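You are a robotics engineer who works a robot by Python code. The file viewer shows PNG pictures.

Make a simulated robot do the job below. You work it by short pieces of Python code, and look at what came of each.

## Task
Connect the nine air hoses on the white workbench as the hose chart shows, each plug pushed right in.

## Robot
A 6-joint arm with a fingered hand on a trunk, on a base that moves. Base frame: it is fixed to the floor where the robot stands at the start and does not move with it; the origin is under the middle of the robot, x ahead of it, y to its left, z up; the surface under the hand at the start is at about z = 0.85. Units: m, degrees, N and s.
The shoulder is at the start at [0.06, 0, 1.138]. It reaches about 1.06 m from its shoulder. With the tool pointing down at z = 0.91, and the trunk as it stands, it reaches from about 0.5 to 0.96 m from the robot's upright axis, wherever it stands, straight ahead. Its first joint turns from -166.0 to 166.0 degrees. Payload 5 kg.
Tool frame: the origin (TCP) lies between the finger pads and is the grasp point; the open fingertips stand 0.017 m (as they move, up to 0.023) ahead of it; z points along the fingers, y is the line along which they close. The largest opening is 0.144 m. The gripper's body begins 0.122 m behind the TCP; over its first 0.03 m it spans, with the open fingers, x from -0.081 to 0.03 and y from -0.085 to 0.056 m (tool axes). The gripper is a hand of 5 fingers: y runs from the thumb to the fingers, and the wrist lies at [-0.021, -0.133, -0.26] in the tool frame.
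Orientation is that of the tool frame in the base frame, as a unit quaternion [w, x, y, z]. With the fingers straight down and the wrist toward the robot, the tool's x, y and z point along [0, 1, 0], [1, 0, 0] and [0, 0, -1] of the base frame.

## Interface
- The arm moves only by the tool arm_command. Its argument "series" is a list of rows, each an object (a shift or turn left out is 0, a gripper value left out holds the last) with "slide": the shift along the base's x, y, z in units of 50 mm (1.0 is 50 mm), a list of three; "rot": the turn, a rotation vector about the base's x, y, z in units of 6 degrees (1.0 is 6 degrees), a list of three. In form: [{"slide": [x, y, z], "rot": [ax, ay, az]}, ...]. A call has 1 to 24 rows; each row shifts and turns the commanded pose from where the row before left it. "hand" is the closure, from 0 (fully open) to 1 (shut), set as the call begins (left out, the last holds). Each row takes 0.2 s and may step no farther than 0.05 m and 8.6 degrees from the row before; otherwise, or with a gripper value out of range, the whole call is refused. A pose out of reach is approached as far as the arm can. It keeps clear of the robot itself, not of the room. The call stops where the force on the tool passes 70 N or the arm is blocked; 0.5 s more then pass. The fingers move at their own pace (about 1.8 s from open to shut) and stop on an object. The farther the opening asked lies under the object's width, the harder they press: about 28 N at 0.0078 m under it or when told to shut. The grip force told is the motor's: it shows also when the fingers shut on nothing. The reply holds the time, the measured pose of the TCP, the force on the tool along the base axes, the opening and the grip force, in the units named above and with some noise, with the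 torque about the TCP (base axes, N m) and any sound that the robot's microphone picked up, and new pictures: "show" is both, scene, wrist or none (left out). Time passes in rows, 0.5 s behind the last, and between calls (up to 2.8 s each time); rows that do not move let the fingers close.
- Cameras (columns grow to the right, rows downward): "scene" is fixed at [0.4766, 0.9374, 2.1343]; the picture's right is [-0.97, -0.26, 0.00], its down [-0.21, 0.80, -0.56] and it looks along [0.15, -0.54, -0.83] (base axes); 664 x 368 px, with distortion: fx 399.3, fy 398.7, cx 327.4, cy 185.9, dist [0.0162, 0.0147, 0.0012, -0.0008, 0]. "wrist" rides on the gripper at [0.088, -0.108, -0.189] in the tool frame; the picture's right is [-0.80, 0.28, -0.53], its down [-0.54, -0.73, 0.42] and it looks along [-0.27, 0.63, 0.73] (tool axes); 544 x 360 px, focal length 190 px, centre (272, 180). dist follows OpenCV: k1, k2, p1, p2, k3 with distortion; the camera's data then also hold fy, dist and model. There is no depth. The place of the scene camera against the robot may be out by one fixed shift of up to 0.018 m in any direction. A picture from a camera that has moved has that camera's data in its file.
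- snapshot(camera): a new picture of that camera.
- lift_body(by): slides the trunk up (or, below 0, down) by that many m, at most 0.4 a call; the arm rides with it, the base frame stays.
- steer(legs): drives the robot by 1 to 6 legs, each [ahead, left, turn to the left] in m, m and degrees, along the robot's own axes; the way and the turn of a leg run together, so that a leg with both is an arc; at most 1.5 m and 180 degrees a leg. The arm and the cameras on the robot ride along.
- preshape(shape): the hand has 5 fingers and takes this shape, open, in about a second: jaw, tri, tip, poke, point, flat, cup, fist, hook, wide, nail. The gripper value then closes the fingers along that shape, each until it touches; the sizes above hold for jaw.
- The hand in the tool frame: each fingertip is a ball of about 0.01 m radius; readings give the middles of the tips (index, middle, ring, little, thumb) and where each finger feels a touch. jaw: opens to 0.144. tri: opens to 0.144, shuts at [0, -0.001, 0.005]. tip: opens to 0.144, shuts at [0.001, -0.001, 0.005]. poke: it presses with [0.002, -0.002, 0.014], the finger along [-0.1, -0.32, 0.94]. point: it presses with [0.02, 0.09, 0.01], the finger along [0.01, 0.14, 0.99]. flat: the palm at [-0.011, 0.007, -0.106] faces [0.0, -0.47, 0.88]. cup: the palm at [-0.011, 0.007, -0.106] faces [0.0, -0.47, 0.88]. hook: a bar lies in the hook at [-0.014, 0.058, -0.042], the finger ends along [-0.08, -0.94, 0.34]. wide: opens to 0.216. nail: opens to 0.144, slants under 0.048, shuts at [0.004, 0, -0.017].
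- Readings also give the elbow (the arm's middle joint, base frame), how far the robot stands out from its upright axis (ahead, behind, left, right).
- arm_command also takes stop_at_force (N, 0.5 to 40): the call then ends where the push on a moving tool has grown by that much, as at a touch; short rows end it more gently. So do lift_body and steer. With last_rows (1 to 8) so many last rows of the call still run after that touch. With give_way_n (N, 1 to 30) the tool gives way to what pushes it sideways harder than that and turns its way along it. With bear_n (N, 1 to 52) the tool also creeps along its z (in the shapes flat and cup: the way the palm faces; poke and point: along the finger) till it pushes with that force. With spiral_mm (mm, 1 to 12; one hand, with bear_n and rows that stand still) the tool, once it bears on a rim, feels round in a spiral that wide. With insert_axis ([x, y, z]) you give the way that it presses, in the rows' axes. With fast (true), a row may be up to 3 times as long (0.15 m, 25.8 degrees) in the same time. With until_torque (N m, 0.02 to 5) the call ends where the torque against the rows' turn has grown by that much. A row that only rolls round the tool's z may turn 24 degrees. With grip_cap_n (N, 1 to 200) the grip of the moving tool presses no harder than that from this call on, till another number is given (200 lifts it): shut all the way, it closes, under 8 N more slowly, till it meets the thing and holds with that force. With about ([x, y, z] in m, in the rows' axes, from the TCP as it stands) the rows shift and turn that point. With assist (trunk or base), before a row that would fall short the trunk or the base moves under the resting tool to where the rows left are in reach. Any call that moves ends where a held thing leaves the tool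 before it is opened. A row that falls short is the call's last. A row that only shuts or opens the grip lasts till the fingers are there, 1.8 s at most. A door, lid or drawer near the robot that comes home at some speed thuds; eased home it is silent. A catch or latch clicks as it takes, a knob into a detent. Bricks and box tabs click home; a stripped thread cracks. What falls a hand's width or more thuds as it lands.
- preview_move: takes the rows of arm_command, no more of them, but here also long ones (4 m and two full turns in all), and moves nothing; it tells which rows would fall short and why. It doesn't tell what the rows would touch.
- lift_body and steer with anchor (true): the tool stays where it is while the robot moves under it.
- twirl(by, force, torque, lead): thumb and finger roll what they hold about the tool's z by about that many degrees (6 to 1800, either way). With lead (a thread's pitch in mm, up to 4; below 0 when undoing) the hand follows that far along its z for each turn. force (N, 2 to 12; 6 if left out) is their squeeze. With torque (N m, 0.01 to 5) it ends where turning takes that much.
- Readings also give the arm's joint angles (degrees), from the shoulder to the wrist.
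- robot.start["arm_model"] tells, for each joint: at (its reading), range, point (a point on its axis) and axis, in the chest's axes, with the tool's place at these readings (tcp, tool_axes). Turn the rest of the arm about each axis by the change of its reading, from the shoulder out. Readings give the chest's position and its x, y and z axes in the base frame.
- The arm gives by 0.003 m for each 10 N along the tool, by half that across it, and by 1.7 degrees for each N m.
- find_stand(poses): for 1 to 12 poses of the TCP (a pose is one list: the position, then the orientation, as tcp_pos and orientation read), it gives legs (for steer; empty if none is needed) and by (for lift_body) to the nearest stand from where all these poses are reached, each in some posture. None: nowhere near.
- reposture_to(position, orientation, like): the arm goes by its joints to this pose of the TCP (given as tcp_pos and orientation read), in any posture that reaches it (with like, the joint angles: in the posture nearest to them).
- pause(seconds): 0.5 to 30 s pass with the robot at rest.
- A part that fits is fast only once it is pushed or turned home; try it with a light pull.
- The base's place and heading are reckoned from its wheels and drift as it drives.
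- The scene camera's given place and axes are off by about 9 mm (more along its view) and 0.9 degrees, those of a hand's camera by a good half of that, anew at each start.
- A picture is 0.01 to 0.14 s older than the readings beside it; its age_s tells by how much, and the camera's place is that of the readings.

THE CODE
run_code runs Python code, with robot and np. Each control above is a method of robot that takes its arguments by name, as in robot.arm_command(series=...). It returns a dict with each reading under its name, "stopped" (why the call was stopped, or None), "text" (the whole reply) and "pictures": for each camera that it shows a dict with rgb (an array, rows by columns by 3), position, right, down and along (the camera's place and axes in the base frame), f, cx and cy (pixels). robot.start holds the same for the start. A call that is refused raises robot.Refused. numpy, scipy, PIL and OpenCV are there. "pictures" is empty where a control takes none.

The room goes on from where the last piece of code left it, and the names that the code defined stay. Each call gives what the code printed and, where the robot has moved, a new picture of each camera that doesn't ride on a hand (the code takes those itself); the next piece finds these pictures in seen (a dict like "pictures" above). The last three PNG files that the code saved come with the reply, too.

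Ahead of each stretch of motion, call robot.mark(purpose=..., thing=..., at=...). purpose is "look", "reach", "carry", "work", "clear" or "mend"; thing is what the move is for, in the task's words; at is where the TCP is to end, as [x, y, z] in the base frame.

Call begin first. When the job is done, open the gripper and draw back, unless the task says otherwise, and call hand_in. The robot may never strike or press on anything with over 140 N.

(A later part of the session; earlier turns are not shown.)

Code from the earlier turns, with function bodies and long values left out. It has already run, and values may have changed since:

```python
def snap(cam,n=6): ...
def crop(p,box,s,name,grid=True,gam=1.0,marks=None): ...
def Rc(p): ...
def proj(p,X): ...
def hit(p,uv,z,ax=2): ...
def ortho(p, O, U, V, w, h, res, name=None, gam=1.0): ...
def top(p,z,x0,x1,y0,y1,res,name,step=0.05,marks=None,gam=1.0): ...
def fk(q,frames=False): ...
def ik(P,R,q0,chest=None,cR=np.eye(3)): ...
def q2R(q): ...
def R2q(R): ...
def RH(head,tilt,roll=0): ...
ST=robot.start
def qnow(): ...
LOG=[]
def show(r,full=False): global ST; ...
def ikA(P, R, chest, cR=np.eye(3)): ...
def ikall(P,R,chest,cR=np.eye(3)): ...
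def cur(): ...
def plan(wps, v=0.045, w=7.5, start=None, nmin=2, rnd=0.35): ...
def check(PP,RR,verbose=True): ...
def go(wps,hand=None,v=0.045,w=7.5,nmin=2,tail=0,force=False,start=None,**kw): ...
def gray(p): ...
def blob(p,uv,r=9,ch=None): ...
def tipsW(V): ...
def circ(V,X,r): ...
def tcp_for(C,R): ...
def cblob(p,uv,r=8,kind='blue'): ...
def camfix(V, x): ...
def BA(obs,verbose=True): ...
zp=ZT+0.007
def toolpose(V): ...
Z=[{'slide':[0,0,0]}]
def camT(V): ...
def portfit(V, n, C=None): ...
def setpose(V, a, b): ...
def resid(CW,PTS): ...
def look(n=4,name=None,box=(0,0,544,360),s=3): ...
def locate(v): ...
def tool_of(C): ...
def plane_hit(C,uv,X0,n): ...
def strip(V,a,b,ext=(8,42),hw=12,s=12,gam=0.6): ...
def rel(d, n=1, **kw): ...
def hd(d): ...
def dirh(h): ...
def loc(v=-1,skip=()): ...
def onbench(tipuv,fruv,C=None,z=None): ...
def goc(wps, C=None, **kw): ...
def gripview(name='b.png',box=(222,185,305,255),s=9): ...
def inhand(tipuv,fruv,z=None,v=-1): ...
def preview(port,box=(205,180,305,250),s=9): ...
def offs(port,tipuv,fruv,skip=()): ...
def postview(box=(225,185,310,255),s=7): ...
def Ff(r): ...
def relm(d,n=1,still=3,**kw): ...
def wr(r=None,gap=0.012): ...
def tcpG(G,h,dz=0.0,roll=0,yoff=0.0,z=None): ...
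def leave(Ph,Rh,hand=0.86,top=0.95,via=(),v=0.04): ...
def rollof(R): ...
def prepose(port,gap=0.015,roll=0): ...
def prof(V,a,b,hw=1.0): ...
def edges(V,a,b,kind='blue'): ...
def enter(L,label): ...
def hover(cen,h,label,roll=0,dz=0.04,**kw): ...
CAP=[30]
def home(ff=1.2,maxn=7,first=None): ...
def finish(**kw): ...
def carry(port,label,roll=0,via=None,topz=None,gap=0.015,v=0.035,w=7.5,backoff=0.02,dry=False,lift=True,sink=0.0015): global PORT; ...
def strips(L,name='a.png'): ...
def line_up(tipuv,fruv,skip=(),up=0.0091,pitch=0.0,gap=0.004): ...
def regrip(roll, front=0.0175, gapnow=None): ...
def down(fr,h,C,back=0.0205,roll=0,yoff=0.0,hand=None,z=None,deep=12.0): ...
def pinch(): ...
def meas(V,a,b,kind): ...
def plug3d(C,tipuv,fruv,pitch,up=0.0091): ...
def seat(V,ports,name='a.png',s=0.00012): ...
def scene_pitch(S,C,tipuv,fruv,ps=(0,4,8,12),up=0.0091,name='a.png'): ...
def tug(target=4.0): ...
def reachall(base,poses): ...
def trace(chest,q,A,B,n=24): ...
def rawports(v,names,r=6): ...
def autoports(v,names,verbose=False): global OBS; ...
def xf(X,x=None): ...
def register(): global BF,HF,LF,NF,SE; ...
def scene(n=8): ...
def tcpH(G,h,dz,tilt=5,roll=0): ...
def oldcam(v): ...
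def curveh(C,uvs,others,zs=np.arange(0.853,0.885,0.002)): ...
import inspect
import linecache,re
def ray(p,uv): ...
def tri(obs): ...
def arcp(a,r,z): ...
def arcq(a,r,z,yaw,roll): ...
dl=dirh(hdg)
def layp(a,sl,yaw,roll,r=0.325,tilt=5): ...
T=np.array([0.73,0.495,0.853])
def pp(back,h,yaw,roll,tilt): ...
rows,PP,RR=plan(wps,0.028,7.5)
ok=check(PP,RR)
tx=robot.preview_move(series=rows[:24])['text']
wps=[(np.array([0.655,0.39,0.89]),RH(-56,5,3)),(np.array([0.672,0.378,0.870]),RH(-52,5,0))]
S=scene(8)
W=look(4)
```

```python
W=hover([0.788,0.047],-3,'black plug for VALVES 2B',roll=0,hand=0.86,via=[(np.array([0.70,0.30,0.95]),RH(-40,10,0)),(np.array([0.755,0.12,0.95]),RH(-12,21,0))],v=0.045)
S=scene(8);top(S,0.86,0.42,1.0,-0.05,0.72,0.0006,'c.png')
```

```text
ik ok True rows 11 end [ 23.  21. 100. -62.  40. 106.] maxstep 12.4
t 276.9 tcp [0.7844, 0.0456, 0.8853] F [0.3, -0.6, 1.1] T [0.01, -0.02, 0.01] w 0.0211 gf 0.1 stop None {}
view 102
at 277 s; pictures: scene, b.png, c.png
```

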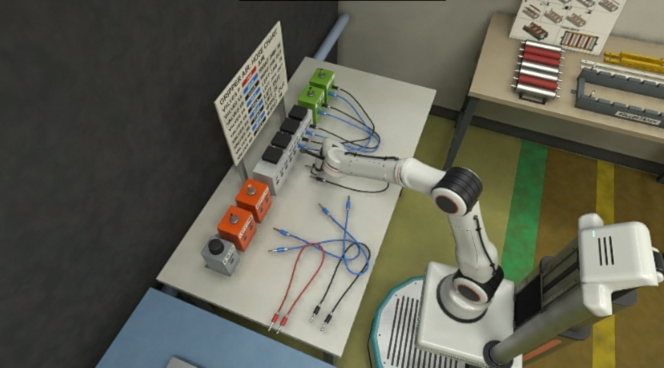

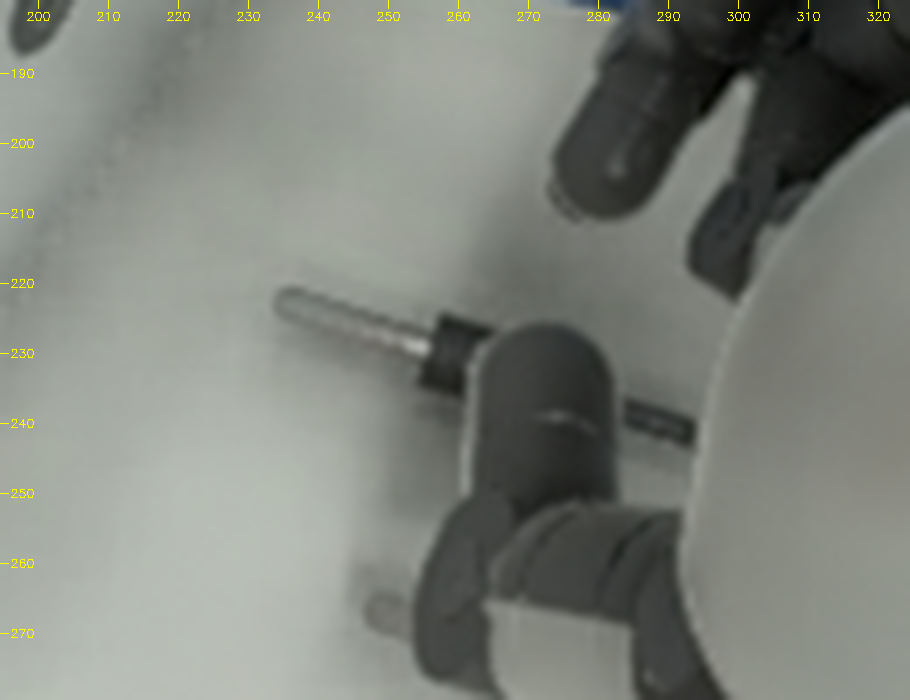

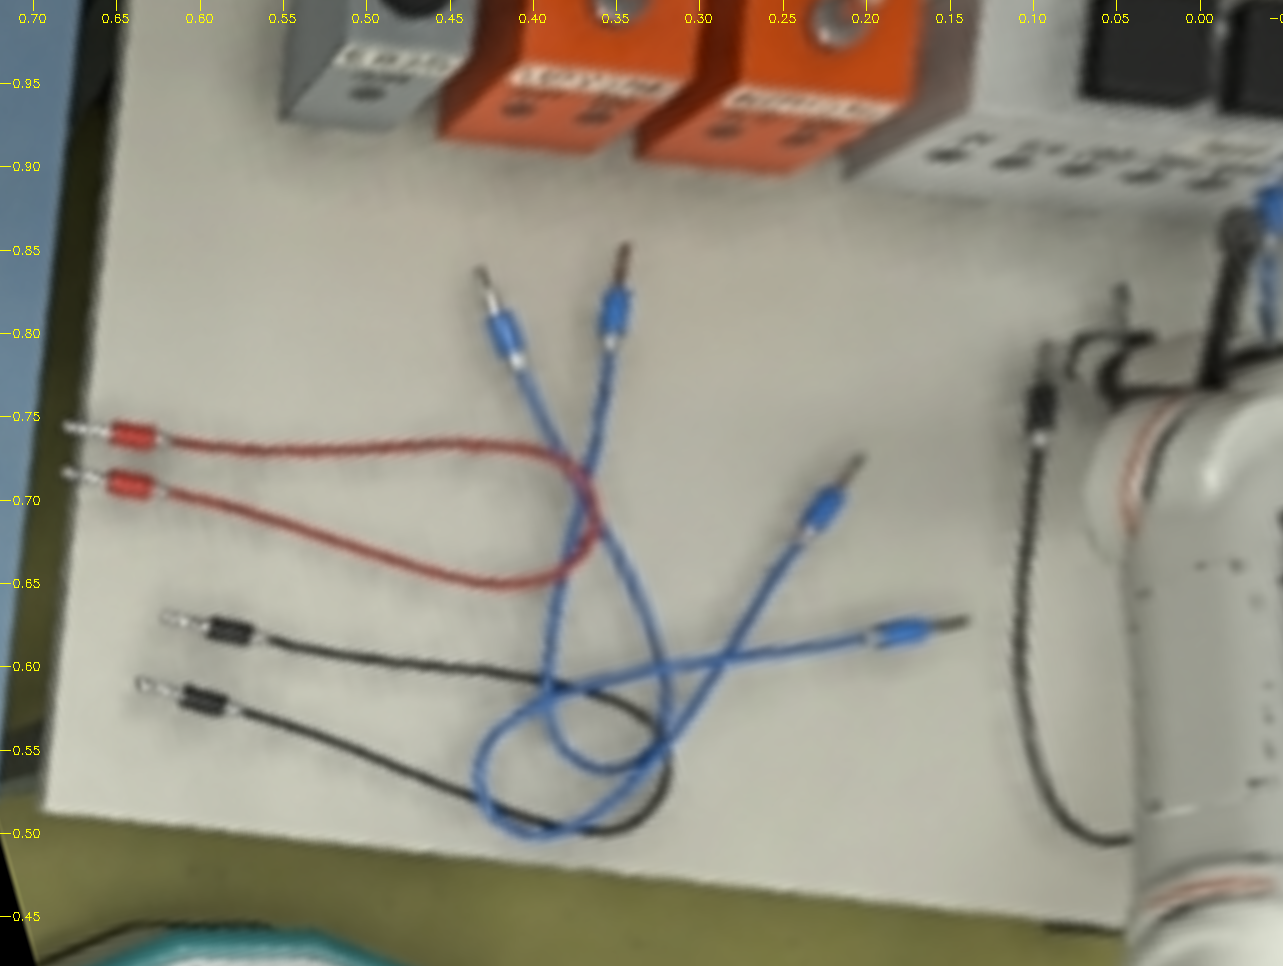

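```python
C=loc(); fr,h=onbench((233.9,221.9),(255.7,229.4),C)
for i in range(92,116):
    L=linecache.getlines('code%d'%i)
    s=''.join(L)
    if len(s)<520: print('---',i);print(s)
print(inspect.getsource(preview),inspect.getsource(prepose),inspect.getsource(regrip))
```

```text
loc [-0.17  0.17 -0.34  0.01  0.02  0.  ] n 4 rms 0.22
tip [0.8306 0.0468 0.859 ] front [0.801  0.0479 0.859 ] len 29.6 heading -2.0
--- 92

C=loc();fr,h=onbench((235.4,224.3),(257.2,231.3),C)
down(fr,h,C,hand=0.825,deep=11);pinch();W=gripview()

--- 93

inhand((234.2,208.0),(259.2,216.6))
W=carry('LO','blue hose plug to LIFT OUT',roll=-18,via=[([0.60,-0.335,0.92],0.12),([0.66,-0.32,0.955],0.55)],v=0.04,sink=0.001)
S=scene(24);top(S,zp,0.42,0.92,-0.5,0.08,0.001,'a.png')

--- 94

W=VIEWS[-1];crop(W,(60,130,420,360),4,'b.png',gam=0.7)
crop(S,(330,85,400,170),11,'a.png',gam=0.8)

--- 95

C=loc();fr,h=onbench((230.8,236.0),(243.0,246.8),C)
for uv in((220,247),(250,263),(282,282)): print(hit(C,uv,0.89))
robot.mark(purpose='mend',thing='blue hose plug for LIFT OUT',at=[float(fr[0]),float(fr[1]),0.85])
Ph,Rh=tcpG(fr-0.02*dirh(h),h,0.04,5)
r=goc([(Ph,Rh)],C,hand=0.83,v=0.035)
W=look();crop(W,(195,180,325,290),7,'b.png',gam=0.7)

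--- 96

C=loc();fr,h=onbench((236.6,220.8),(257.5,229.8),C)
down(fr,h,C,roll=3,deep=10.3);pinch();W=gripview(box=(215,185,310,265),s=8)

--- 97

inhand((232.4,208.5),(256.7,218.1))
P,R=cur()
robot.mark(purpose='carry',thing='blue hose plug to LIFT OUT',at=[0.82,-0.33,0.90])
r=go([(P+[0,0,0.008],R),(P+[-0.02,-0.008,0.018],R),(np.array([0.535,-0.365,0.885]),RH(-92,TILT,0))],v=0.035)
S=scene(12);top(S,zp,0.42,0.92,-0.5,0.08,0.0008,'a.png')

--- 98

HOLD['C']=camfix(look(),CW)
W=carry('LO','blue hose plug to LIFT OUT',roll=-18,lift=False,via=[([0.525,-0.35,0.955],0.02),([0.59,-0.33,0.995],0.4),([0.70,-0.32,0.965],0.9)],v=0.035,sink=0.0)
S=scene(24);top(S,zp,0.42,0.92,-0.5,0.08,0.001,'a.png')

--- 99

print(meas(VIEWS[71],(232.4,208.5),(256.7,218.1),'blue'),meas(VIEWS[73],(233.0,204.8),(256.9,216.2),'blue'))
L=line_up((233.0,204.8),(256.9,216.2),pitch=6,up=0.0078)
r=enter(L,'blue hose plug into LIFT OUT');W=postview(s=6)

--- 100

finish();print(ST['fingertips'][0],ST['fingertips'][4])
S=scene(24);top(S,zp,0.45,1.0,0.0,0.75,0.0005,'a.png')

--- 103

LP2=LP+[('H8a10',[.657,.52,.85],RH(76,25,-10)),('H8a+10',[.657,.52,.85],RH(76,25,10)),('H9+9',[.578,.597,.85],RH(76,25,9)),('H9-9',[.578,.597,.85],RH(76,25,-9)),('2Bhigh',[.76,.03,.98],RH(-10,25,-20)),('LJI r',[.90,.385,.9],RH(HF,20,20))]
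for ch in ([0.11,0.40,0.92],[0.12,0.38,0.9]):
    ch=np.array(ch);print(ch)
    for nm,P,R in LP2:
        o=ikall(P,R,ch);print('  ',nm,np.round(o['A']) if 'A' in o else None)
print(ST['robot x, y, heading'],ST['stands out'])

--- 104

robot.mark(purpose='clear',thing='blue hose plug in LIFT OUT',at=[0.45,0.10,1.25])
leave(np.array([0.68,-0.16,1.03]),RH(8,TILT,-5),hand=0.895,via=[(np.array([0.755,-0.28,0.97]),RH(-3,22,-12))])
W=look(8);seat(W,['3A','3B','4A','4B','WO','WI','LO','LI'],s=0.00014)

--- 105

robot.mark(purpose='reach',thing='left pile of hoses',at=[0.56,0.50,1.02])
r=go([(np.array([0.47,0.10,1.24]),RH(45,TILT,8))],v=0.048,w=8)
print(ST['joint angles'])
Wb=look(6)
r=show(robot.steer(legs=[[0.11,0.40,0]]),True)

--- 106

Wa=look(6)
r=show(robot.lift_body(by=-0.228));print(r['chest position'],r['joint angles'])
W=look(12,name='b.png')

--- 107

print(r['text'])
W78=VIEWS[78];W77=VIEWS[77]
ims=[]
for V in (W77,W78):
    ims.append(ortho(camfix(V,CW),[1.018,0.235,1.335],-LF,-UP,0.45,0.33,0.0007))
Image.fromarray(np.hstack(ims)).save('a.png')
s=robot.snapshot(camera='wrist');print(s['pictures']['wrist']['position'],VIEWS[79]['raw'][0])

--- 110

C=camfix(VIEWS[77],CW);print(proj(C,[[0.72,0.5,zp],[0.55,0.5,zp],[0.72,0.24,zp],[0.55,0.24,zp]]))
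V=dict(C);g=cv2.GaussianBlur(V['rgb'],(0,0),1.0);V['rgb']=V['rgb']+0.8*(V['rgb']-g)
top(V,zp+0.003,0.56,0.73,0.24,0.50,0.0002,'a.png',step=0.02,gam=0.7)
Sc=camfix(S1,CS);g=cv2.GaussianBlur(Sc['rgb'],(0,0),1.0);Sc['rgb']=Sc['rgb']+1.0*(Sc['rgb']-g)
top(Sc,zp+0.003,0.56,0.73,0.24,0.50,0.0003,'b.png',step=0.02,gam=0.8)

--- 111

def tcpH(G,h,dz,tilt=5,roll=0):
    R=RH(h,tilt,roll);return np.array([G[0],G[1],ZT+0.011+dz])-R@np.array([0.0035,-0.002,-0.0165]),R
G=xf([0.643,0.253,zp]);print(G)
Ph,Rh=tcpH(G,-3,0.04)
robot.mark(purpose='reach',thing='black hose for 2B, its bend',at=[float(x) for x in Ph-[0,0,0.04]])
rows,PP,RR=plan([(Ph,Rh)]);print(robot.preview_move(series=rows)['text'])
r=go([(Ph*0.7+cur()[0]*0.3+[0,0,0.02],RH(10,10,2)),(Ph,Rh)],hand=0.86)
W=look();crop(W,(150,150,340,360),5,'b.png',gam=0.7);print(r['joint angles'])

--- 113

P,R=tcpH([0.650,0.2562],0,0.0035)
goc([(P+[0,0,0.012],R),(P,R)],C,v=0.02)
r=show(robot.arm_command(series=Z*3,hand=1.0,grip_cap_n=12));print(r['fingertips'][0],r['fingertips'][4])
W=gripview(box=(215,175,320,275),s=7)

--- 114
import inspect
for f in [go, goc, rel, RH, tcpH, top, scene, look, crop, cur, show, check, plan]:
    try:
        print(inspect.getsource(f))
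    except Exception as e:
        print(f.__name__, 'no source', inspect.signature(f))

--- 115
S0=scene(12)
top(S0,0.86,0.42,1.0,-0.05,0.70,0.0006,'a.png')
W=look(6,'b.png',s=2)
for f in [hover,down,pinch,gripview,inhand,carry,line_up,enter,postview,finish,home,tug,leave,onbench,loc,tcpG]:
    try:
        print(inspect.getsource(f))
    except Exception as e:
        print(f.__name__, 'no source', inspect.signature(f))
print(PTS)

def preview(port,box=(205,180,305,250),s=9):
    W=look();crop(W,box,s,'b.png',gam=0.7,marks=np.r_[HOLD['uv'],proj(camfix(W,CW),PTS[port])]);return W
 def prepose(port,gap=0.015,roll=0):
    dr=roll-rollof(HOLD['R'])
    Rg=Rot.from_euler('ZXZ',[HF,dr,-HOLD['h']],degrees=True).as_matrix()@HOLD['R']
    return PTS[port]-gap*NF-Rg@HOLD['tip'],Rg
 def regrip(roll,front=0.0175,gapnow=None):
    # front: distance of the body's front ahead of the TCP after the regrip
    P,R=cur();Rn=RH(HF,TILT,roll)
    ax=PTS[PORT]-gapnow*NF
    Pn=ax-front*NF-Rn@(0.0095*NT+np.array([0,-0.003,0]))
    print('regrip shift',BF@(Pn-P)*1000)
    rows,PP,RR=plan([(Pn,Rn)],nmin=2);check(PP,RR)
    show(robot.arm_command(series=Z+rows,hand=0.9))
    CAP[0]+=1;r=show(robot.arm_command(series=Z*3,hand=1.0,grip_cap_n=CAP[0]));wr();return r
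at 277 s; pictures: none, as the robot has not moved
```

```python
down(fr,h,C,roll=0,hand=0.835,deep=10.3);pinch();W=gripview()
```

```text
ik ok True rows 2 end [ 23.  22. 102. -65.  37. 111.] maxstep 2.3
t 277.8 tcp [0.7862, 0.0463, 0.8591] F [-0.6, -1.1, 0.4] T [-0.05, -0.05, 0.06] w 0.0229 gf 0.1 stop None {}
err [-1.5001 -0.0401  1.644 ]
t 278.9 tcp [0.7858, 0.0461, 0.8527] F [-0.1, 0.1, 0.5] T [-0.06, 0.01, -0.04] w 0.0247 gf 0.1 stop None {}
t 280.8 tcp [0.7855, 0.0463, 0.8521] F [0.0, 0.9, 1.7] T [-0.03, -0.01, -0.02] w 0.0036 gf 15.5 stop None {'mean force': [-0.22, 0.09, 0.93], 'touch': [[-0.0022, 0.0048, -0.0058], None, None, None, [-0.0035, -0.0101, -0.0054]]}
[0.0051, 0.0124, -0.0146] [0.0036, -0.0183, -0.0172]
view 103
at 281 s; pictures: scene, b.png
```

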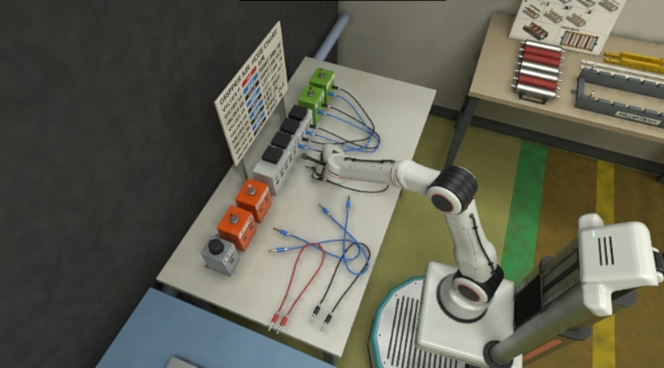

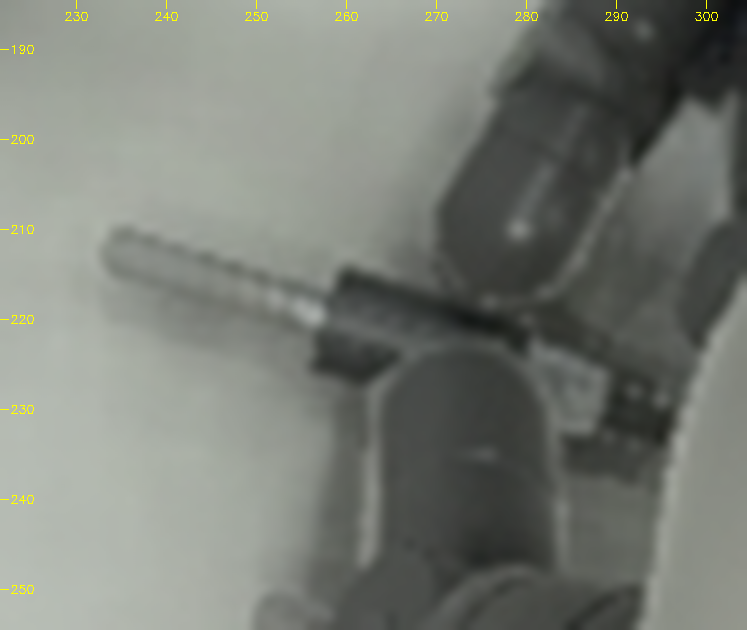

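```python
inhand((233.2,211.7),(257.8,219.9))
W=carry('2B','black plug to VALVES 2B',roll=-24,v=0.03,sink=0.001,backoff=0.018)
S=scene(24);top(S,zp,0.42,0.95,-0.15,0.35,0.0008,'a.png')
```

```text
loc [ 0.53  0.66 -0.77  0.03 -0.01  0.02] n 4 rms 0.58
tipT [ 0.044  -0.0057  0.0134] frT [ 0.0171 -0.0051  0.0008] len 29.7 head -0.7
ik ok True rows 6 end [  14.   28.   98. -101.   62.  127.] maxstep 12.9
t 282.4 tcp [0.793, 0.0369, 0.9078] F [-0.3, 0.0, -0.5] T [0.0, 0.02, 0.0] w 0.0 gf 27.9 stop stopped in row 6: the held thing left the tool; the commanded pose is now the measured one {}
[0.0059, 0.0036, -0.0178] [0.0014, -0.01, -0.0195]
view 104
at 282 s; pictures: scene, b.png, a.png
```

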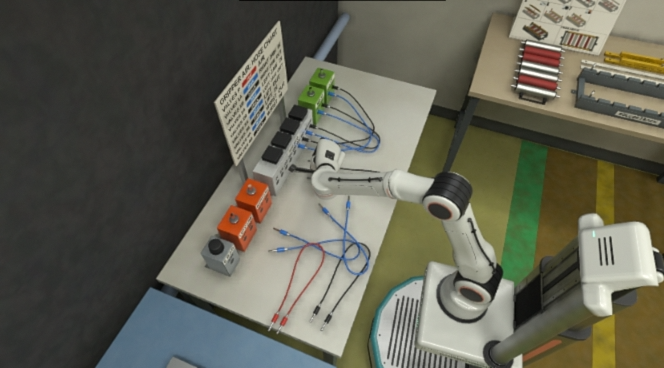

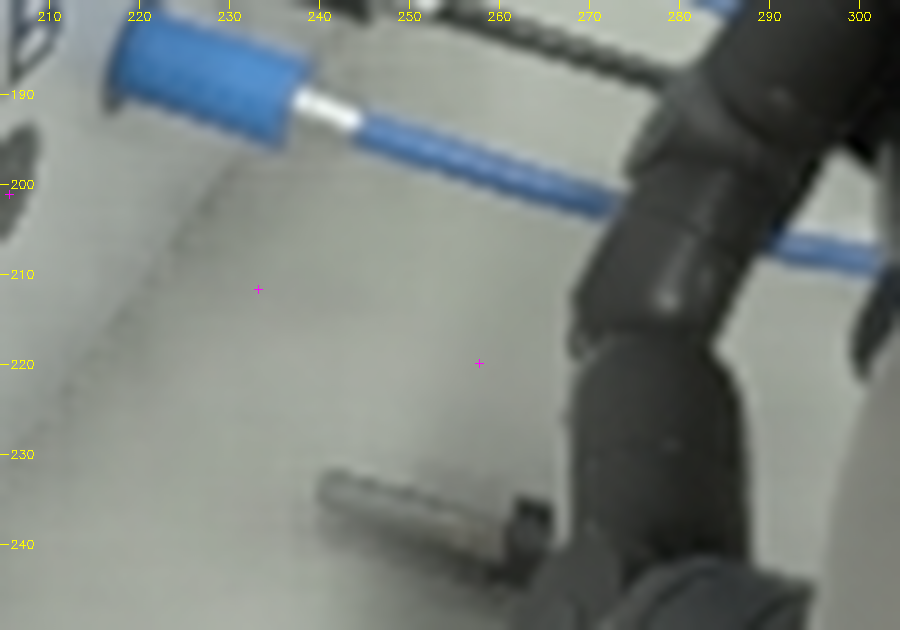

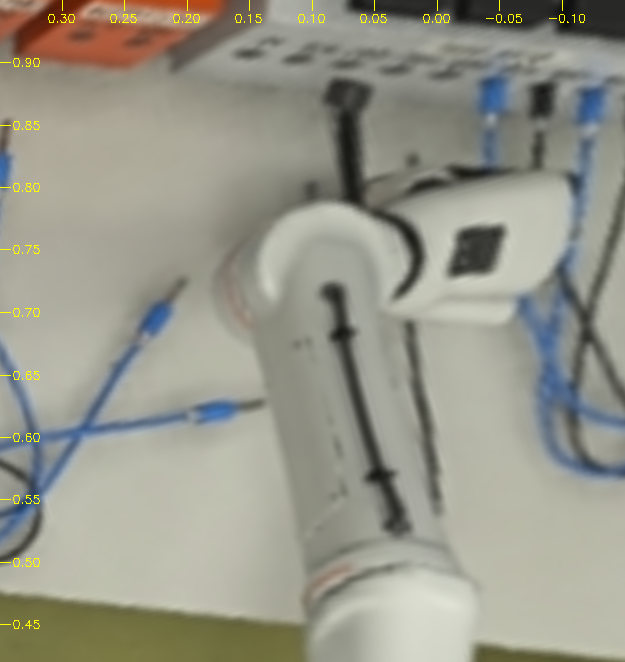

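```python
print(CAP)
prev=None
for i,r in enumerate(LOG):
    if prev is not None and r.get('finger_force',0)>5 and prev.get('finger_force',0)<5 and r['shape']=='nail':
        R=q2R(r['orientation']);P=np.array(r['tcp_pos'])
        ft=np.array(r['fingertips'])[[0,4]]
        print(i,'t',r['t'],'z',r['tcp_pos'][2],'w',r['gripper_width'],'gf',r['finger_force'],'mF',r.get('mean force'),'roll %.1f'%rollof(R))
        print('    tips',ft.tolist(),'d %.1f'%(1000*np.linalg.norm(ft[0]-ft[1])),'tipz',np.round((P+ft@R.T)[:,2],4),'touch',[t for t in (r.get('touch') or []) if t])
        for n in LOG[i+1:i+3]:
            f2=np.array(n['fingertips'])[[0,4]]
            print('       next w',n['gripper_width'],'gf',n['finger_force'],'d %.1f'%(1000*np.linalg.norm(f2[0]-f2[1])),str(n['stopped'])[:40],[t for t in (n.get('touch') or []) if t])
    prev=r
```

```text
[38]
13 t 23.5 z 0.8808 w 0.0058 gf 5.2 mF None roll 0.2
    tips [[0.0051, 0.0109, -0.0152], [0.0041, -0.0172, -0.0184]] d 28.3 tipz [0.8967 0.8993] touch [[0.0003, 0.0037, -0.0093], [0.0009, -0.0103, -0.0096]]
       next w 0.0037 gf 11.9 d 28.5 None [[0.0006, 0.0049, -0.0076], [0.0009, -0.0082, -0.0069]]
       next w 0.0037 gf 11.8 d 28.5 None [[0.0001, 0.0046, -0.0075], [0.0014, -0.0086, -0.0078]]
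19 t 32.5 z 0.901 w 0.0043 gf 27.6 mF [-1.83, 0.07, 0.13] roll 0.2
    tips [[0.0064, 0.0131, -0.0148], [0.0043, -0.0158, -0.0163]] d 29.0 tipz [0.9171 0.9177] touch [[0.0021, 0.0063, -0.0063], [0.0016, -0.0087, -0.0073]]
       next w 0.0043 gf 27.7 d 29.6 None [[-0.0004, 0.0057, -0.0063], [-0.0016, -0.0082, -0.0081]]
       next w 0.0039 gf 28.0 d 28.8 None [[0.0001, 0.0056, -0.0074], [0.0008, -0.0072, -0.0077]]
27 t 43.8 z 0.845 w 0.0086 gf 5.5 mF [-0.51, 0.14, 2.85] roll -0.1
    tips [[0.0047, 0.0118, -0.0155], [0.0032, -0.0163, -0.0172]] d 28.2 tipz [0.861  0.8619] touch [[0.0037, 0.0045, -0.0134], [0.0023, -0.0094, -0.0152]]
       next w 0.0057 gf 11.6 d 27.7 None [[0.0045, 0.004, -0.0133], [0.0023, -0.0088, -0.0144]]
       next w 0.0057 gf 11.9 d 27.7 None [[0.0044, 0.0044, -0.013], [0.0023, -0.0095, -0.0132]]
43 t 64.9 z 0.8486 w 0.0034 gf 28.0 mF [-0.35, 0.11, 0.81] roll 9.0
    tips [[0.0052, 0.0116, -0.0146], [0.0023, -0.0158, -0.0171]] d 27.7 tipz [0.862  0.8674] touch [[0.0005, 0.0049, -0.0066], [0.0016, -0.0086, -0.0076]]
       next w 0.0022 gf 27.6 d 28.1 None [[0.0003, 0.0054, -0.0072], [-0.001, -0.0081, -0.0074]]
       next w 0.0022 gf 28.3 d 28.1 None [[-0.0004, 0.0052, -0.0067], [0.0002, -0.0077, -0.007]]
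56 t 82.4 z 0.8482 w 0.0064 gf 13.0 mF [0.11, 0.0, -0.05] roll -0.1
    tips [[0.0056, 0.0121, -0.0168], [0.0033, -0.0155, -0.0174]] d 27.7 tipz [0.8658 0.8653] touch [[0.0016, 0.0056, -0.0092], [0.0012, -0.0079, -0.0082]]
       next w 0.0063 gf 12.1 d 27.7 None [[0.0024, 0.0058, -0.0088], [0.0028, -0.0083, -0.0085]]
       next w 0.0066 gf 12.3 d 27.7 None [[0.0022, 0.0049, -0.0084], [0.0017, -0.0085, -0.01]]
73 t 106.9 z 0.8482 w 0.0074 gf 12.5 mF [0.05, -0.15, 0.0] roll -4.8
    tips [[0.0041, 0.0126, -0.0162], [0.0028, -0.0152, -0.0176]] d 27.9 tipz [0.8656 0.864 ] touch [[0.0023, 0.0058, -0.0119], [0.0023, -0.0076, -0.0115]]
       next w 0.0051 gf 13.2 d 28.0 None [[0.0009, 0.0072, -0.0078], [-0.0018, -0.0069, -0.0084]]
       next w 0.0063 gf 12.8 d 28.7 None [[0.001, 0.0067, -0.0076], [-0.001, -0.0073, -0.0083]]
82 t 122.8 z 0.9015 w 0.007 gf 12.9 mF [-0.31, 0.68, 0.05] roll -23.8
    tips [[0.0051, 0.0134, -0.0159], [0.0025, -0.0159, -0.0182]] d 29.5 tipz [0.9221 0.9111] touch [[0.0015, 0.0061, -0.0087], [0.0012, -0.0076, -0.0109]]
       next w 0.0064 gf 28.3 d 29.9 None [[0.0043, 0.0061, -0.0101], [0.0009, -0.0079, -0.0089]]
       next w 0.0062 gf 28.4 d 27.8 None [[0.0058, 0.0061, -0.0083], [-0.0004, -0.0086, -0.0105]]
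91 t 137.1 z 0.8467 w 0.0074 gf 13.1 mF [-0.05, -0.06, 0.15] roll 0.2
    tips [[0.005, 0.0138, -0.0161], [0.0028, -0.0163, -0.0178]] d 30.2 tipz [0.8634 0.8641] touch [[0.0028, 0.0059, -0.011], [0.003, -0.0075, -0.0104]]
       next w 0.0074 gf 12.2 d 30.2 None [[0.0038, 0.0059, -0.0105], [0.0018, -0.0076, -0.0112]]
       next w 0.0056 gf 17.0 d 27.9 None [[0.002, 0.0063, -0.0101], [0.0004, -0.0071, -0.0104]]
104 t 157.6 z 0.8523 w 0.0026 gf 28.2 mF [-0.17, 0.22, -0.15] roll -0.1
    tips [[0.0047, 0.0112, -0.0153], [0.003, -0.0174, -0.0165]] d 28.7 tipz [0.8682 0.8685] touch [[-0.0009, 0.0041, -0.0064], [-0.0011, -0.0098, -0.0056]]
       next w 0.0025 gf 27.8 d 28.7 None [[-0.0013, 0.0038, -0.0068], [-0.002, -0.01, -0.0052]]
       next w 0.0025 gf 28.0 d 28.7 None [[-0.0018, 0.0044, -0.0072], [-0.002, -0.01, -0.0049]]
116 t 178.3 z 0.8495 w 0.0061 gf 13.1 mF [-0.18, 0.18, 0.12] roll -0.2
    tips [[0.0052, 0.012, -0.0147], [0.0032, -0.0152, -0.0185]] d 27.5 tipz [0.8651 0.8676] touch [[0.0005, 0.0063, -0.0086], [0.0012, -0.008, -0.0093]]
       next w 0.0 gf 28.0 d 14.9 stopped in row 9: the held thing left th []
       next w 0.0252 gf 0.0 d 47.3 None []
121 t 186.2 z 0.8499 w 0.0027 gf 28.0 mF [0.12, -0.12, 1.04] roll 3.2
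    tips [[0.0031, 0.0123, -0.0157], [0.0029, -0.0169, -0.016]] d 29.2 tipz [0.8647 0.8665] touch [[-0.0016, 0.0051, -0.0056], [-0.0008, -0.0098, -0.006]]
       next w 0.0024 gf 28.0 d 29.2 None [[-0.002, 0.0046, -0.0073], [-0.0011, -0.0089, -0.0058]]
       next w 0.0016 gf 27.8 d 28.5 None [[0.0008, 0.0045, -0.0065], [0.0016, -0.0094, -0.007]]
137 t 216.8 z 0.8479 w 0.0 gf 12.0 mF [0.03, -0.14, 0.17] roll 0.2
    tips [[0.005, 0.0086, -0.0158], [0.0034, -0.0131, -0.0178]] d 21.9 tipz [0.864 0.866] touch []
       next w 0.0 gf 12.3 d 21.9 None []
       next w 0.0 gf 11.8 d 22.0 None []
148 t 251.8 z 0.8963 w 0.0 gf 14.1 mF [0.07, -0.03, -0.08] roll 0.3
    tips [[0.0046, 0.0085, -0.0154], [0.0025, -0.0136, -0.0169]] d 22.3 tipz [0.9112 0.913 ] touch []
       next w 0.0 gf 13.9 d 22.3 None []
       next w 0.0 gf 14.0 d 22.3 None []
157 t 280.8 z 0.8521 w 0.0036 gf 15.5 mF [-0.22, 0.09, 0.93] roll -0.0
    tips [[0.0051, 0.0124, -0.0146], [0.0036, -0.0183, -0.0172]] d 30.8 tipz [0.8675 0.8692] touch [[-0.0022, 0.0048, -0.0058], [-0.0035, -0.0101, -0.0054]]
       next w 0.0 gf 27.9 d 14.4 stopped in row 6: the held thing left th []
at 282 s; pictures: none, as the robot has not moved
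```

```python
W=look(8);crop(W,(150,120,400,330),4,'b.png',gam=0.7)
C=loc();fr,h=onbench((240.3,233.4),(261.5,239.8),C)
for uv in((245,194),(272,202.5),(300,208)): print([hit(C,uv,z) for z in (0.9,0.909)])
```

```text
view 105
loc [ 0.99 -0.03 -0.74 -0.01 -0.05  0.01] n 4 rms 0.74
tip [0.8267 0.0205 0.859 ] front [0.7962 0.0218 0.859 ] len 30.5 heading -2.3
[array([ 0.8356, -0.0144,  0.9   ]), array([ 0.8341, -0.0027,  0.909 ])]
[array([ 0.7954, -0.0118,  0.9   ]), array([ 0.7962, -0.0002,  0.909 ])]
[array([ 0.7542, -0.0165,  0.9   ]), array([ 0.7572, -0.0047,  0.909 ])]
at 282 s; pictures: b.png
```

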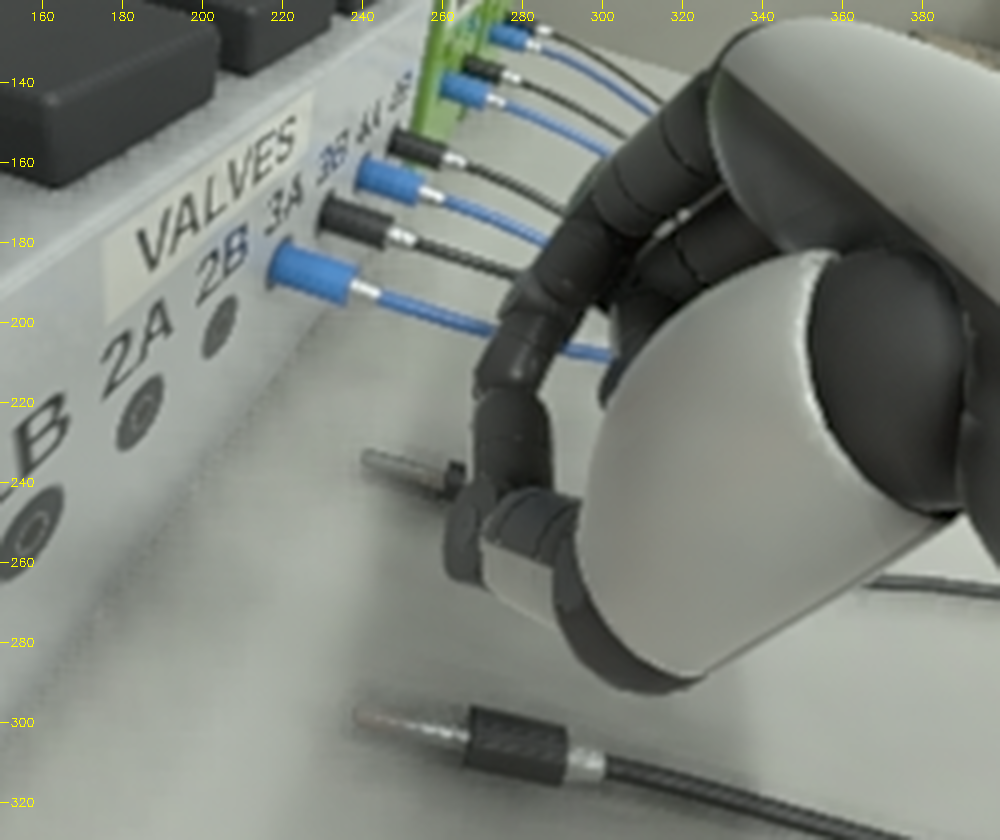

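```python
Pg,Rg=tcpH([0.712,0.019],2,0.001,tilt=18)
robot.mark(purpose='mend',thing='black hose for 2B, just behind its plug',at=[float(x) for x in Pg])
P,R=tool_of(C)
goc([(np.array([0.745,0.032,0.90]),RH(-2,22,-10)),(Pg+[0,0.002,0.025],Rg)],C,hand=0.87,v=0.03)
W=look(6);C=loc();P,R=tool_of(C)
crop(W,(195,170,335,280),7,'b.png',gam=0.7,marks=proj(C,[[0.712,0.019,0.857],[0.74,0.021,0.858]]))
```

```text
ik ok True rows 5 end [ 30.  16. 107. -57.  36.  91.] maxstep 12.3
t 284.4 tcp [0.7138, 0.0182, 0.8746] F [0.8, 0.0, -0.3] T [0.01, 0.02, -0.04] w 0.0182 gf 0.1 stop None {}
view 106
loc [-0.35 -0.02 -0.44 -0.    0.04 -0.  ] n 2 rms 0.36
at 284 s; pictures: scene, b.png
```

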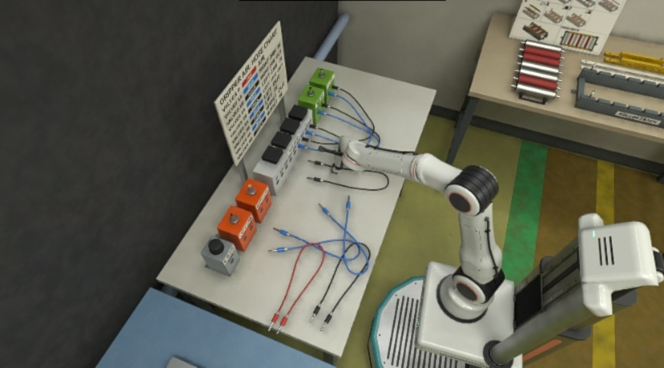

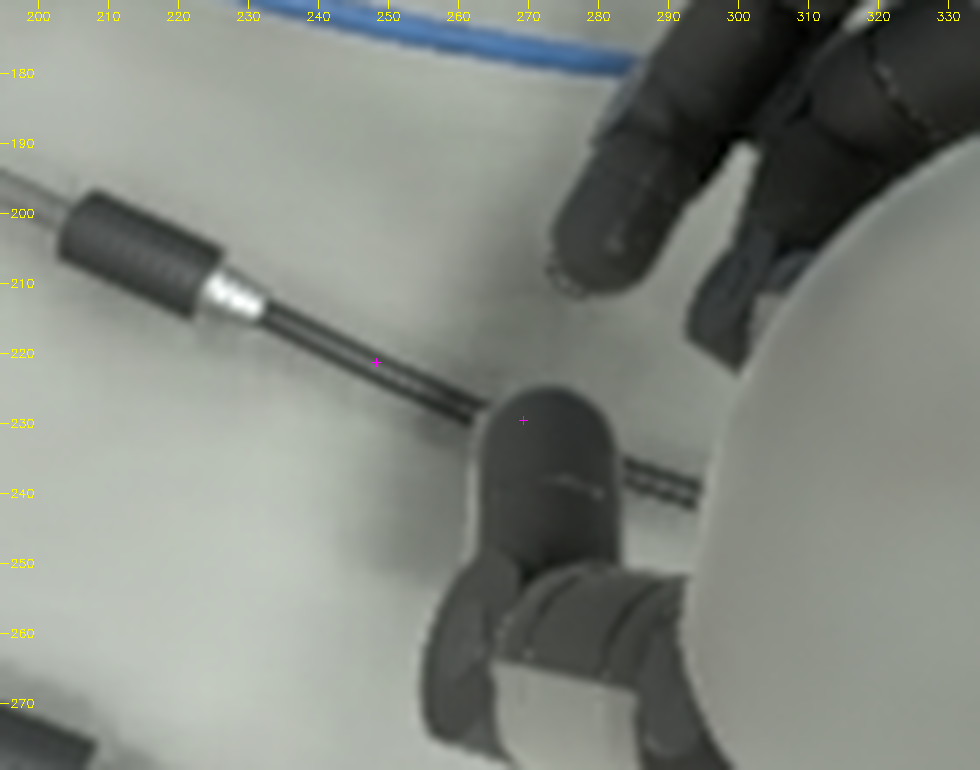

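```python
Pg,Rg=tcpH([0.712,0.0215],0,0.0005,tilt=18)
goc([(Pg,Rg)],C,v=0.02)
r=show(robot.arm_command(series=Z*2,hand=1.0,grip_cap_n=12))
P2,R2=tcpH([0.722,0.066],-2,0.002,tilt=18)
go([(P2,R2)],v=0.02)
W=look(6);C=loc();crop(W,(150,150,350,310),5,'b.png',gam=0.7)
```

```text
ik ok True rows 3 end [ 29.  18. 108. -62.  36.  99.] maxstep 4.8
t 285.3 tcp [0.7121, 0.0193, 0.8466] F [-0.1, 0.1, -0.6] T [0.0, -0.04, 0.0] w 0.0182 gf 0.0 stop None {}
t 286.8 tcp [0.712, 0.0193, 0.847] F [0.1, 0.8, 0.0] T [-0.01, 0.0, -0.01] w 0.0 gf 11.8 stop None {'mean force': [-0.18, 0.27, -0.03]}
ik ok True rows 4 end [ 23.  17. 109. -65.  42. 104.] maxstep 2.2
t 288.3 tcp [0.7246, 0.0623, 0.8468] F [-0.5, -0.3, -0.2] T [-0.02, 0.01, 0.03] w 0.0 gf 12.5 stop None {}
view 107
loc [ 0.23  0.46 -0.28  0.02 -0.01  0.01] n 3 rms 0.41
at 288 s; pictures: scene, b.png
```

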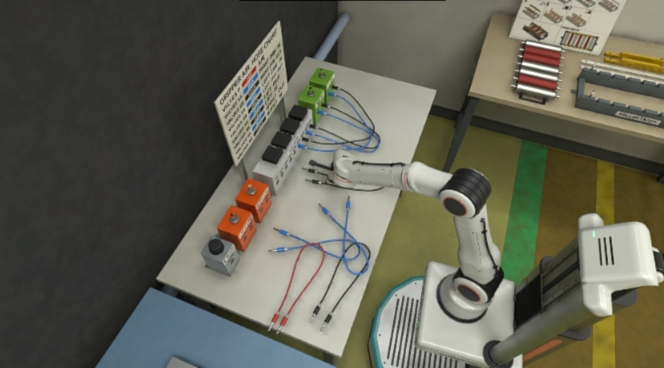

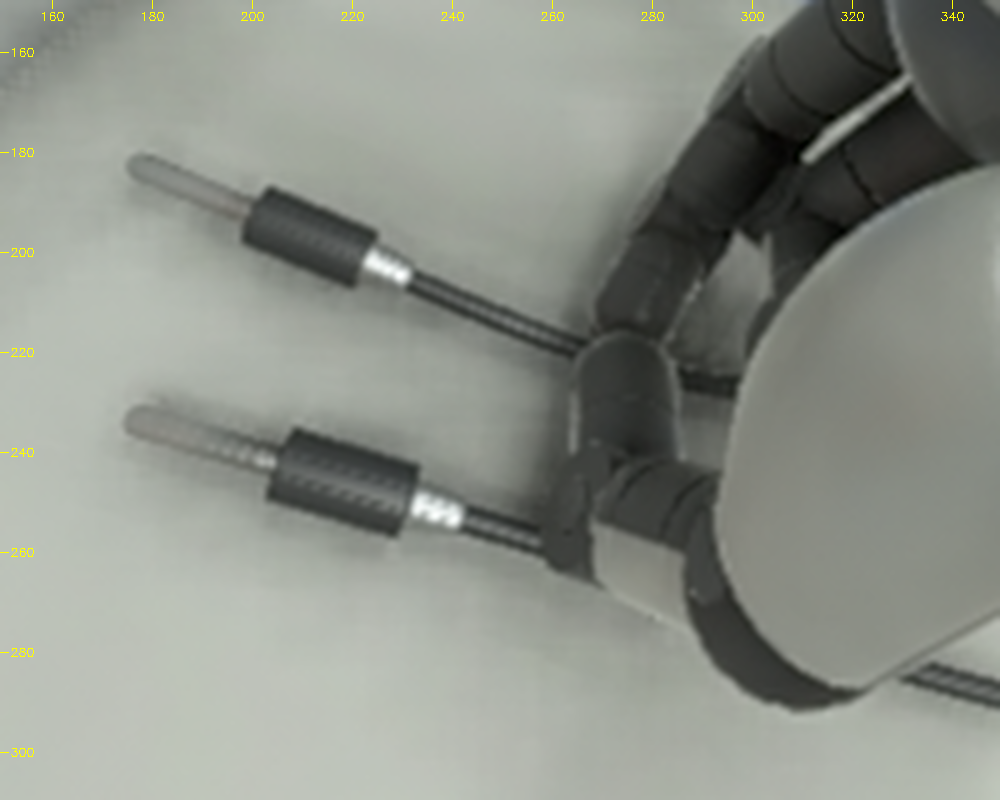

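```python
fr,h=onbench((175.0,181.3),(200.5,191.6),C);fr2,h2=onbench((174.5,233.2),(205.3,241.7),C)
```

```text
tip [0.8403 0.063  0.859 ] front [0.8107 0.0637 0.859 ] len 29.6 heading -1.2
tip [0.8105 0.1135 0.859 ] front [0.7814 0.1111 0.859 ] len 29.2 heading 4.6
at 288 s; pictures: none, as the robot has not moved
```

```python
P,R=cur()
Ph,Rh=tcpG(fr-0.0205*dirh(h),h,0.028,2)
robot.mark(purpose='reach',thing='black plug for VALVES 2B',at=[float(x) for x in Ph-[0,0,0.028]])
rows,PP,RR=plan([(P+[0.003,0,0.014],R),(P+[0.03,0,0.027],RH(-1,22,1)),(Ph,Rh)],0.03);check(PP,RR)
r=show(robot.arm_command(series=Z+rows,hand=0.84))
W=look();crop(W,(195,180,325,280),7,'b.png',gam=0.7)
```

```text
ik ok True rows 4 end [ 22.  22. 100. -59.  39. 104.] maxstep 3.7
t 290.4 tcp [0.7946, 0.0637, 0.8725] F [0.1, 1.3, -0.4] T [0.0, 0.0, 0.02] w 0.023 gf 0.1 stop None {}
view 108
at 290 s; pictures: scene, b.png
```

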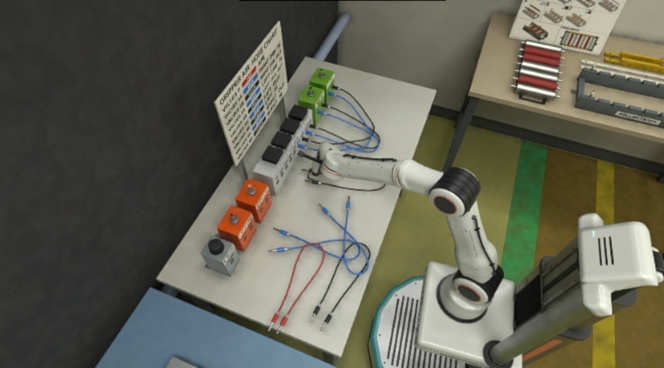

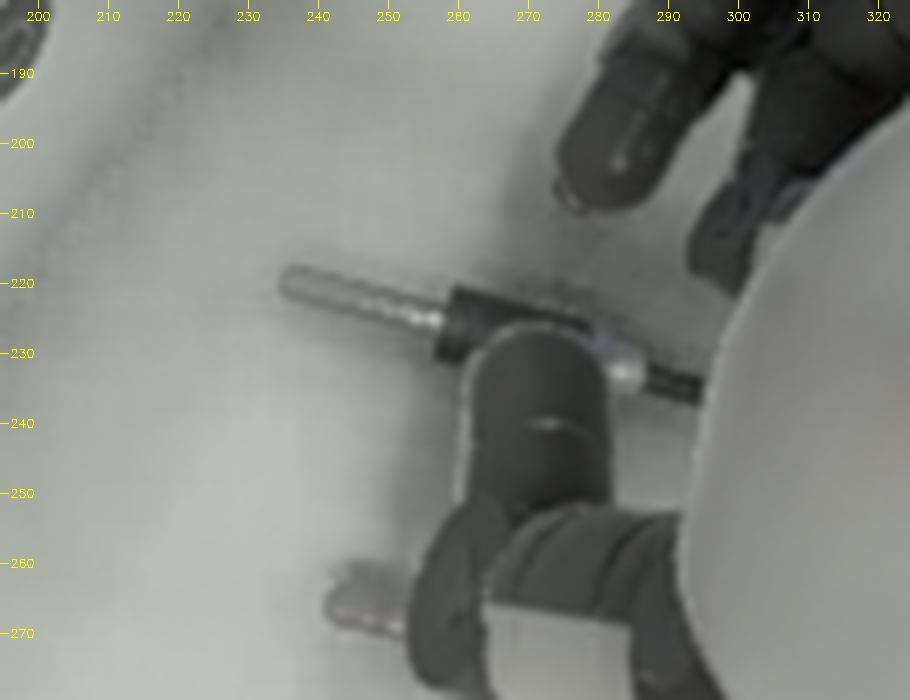

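```python
def gripinfo():
    R=q2R(ST['orientation']);P=np.array(ST['tcp_pos']);ft=np.array(ST['fingertips'])[[0,4]]
    print('grip: d %.1f'%(1000*np.linalg.norm(ft[0]-ft[1])),'tipz',np.round((P+ft@R.T)[:,2],4),'gf',ST['finger_force'])
C=loc(); fr,h=onbench((234.3,219.0),(257.6,225.4),C)
down(fr,h,C,roll=2,deep=12.5);pinch();gripinfo();W=gripview()
```

```text
loc [ 0.64  1.02 -0.73  0.07 -0.03  0.02] n 5 rms 0.69
tip [0.8383 0.0695 0.859 ] front [0.8086 0.0677 0.859 ] len 29.7 heading 3.4
ik ok True rows 2 end [ 24.  22. 103. -58.  32. 103.] maxstep 3.1
t 291.2 tcp [0.7934, 0.0644, 0.8621] F [0.2, -0.1, 0.0] T [-0.02, -0.02, 0.0] w 0.023 gf 0.1 stop None {}
err [-0.9514  0.6396 -1.419 ]
t 292.6 tcp [0.793, 0.0633, 0.8522] F [0.2, 0.3, 1.0] T [-0.03, 0.01, 0.01] w 0.0235 gf 0.0 stop stopped in row 3: the force on the tool changed by as much as was asked; the commanded pose now lies on the row's line, as far along as the tool got {}
t 294.5 tcp [0.7934, 0.0636, 0.8529] F [-0.3, -0.4, 0.3] T [0.01, -0.01, -0.02] w 0.0047 gf 12.4 stop None {'mean force': [-0.45, 0.33, 0.5], 'touch': [[-0.0017, 0.0053, -0.0076], None, None, None, [-0.0018, -0.0089, -0.005]]}
[0.0053, 0.0119, -0.0153] [0.0037, -0.0175, -0.0152]
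grip: d 29.4 tipz [0.8686 0.8687] gf 12.4
view 109
at 294 s; pictures: scene, b.png
```

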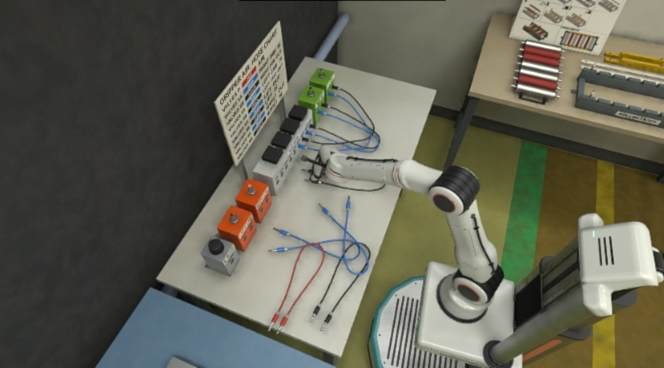

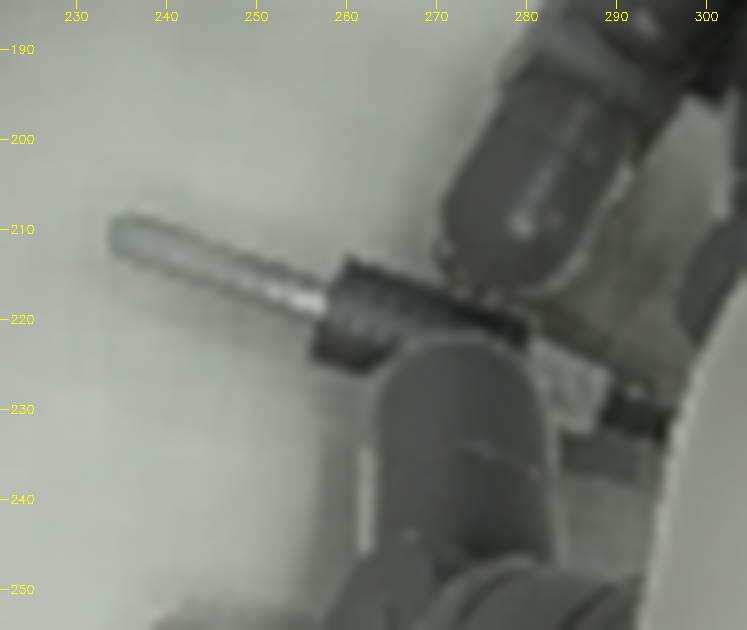

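```python
C=loc(); fr,h=onbench((233.8,210.2),(258.0,218.8),C)
robot.mark(purpose='mend',thing='black plug for VALVES 2B, deeper pinch',at=[float(x) for x in tcpG(fr-0.0205*dirh(h),h,0,10)[0]])
P,R=tcpG(fr-0.0205*dirh(h),h,0.006,10,0.002)
rows,PP,RR=plan([(P,R)],start=tool_of(C));check(PP,RR)
r=show(robot.arm_command(series=Z+rows,hand=0.855))
r=rel([0,0,-6.5],3,stop_at_force=4);gripinfo()
```

```text
loc [ 0.47  0.68 -0.83  0.03 -0.    0.03] n 5 rms 0.55
tip [0.8379 0.0706 0.859 ] front [0.8083 0.0691 0.859 ] len 29.6 heading 3.0
ik ok True rows 3 end [ 26.  23.  99. -39.  33.  86.] maxstep 11.6
t 296.5 tcp [0.7931, 0.0702, 0.8526] F [-0.9, 0.9, -0.5] T [0.03, -0.03, -0.02] w 0.0213 gf 0.0 stop None {}
t 297.5 tcp [0.7925, 0.0694, 0.8477] F [0.9, -0.5, 3.3] T [-0.1, 0.01, -0.04] w 0.0217 gf 0.1 stop None {'touch': [[-0.0037, 0.0251, -0.0085], None, None, None, None]}
grip: d 41.0 tipz [0.8604 0.8686] gf 0.1
at 298 s; pictures: scene
```

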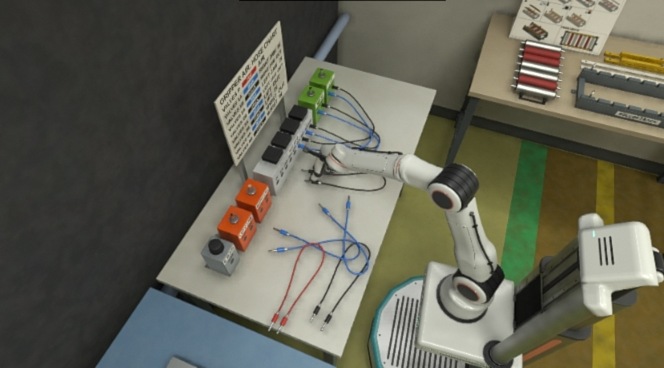

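```python
pinch();gripinfo();W=gripview()
```

```text
t 299.2 tcp [0.7919, 0.0681, 0.8462] F [0.0, -1.5, 1.5] T [0.01, 0.0, 0.01] w 0.0083 gf 4.7 stop None {'mean force': [0.19, -0.66, 2.19], 'touch': [[0.0013, 0.0058, -0.0134], None, None, None, [0.0017, -0.0075, -0.0145]]}
[0.0049, 0.0133, -0.0159] [0.0032, -0.0174, -0.0189]
grip: d 30.9 tipz [0.8601 0.8675] gf 4.7
view 110
at 299 s; pictures: scene, b.png
```

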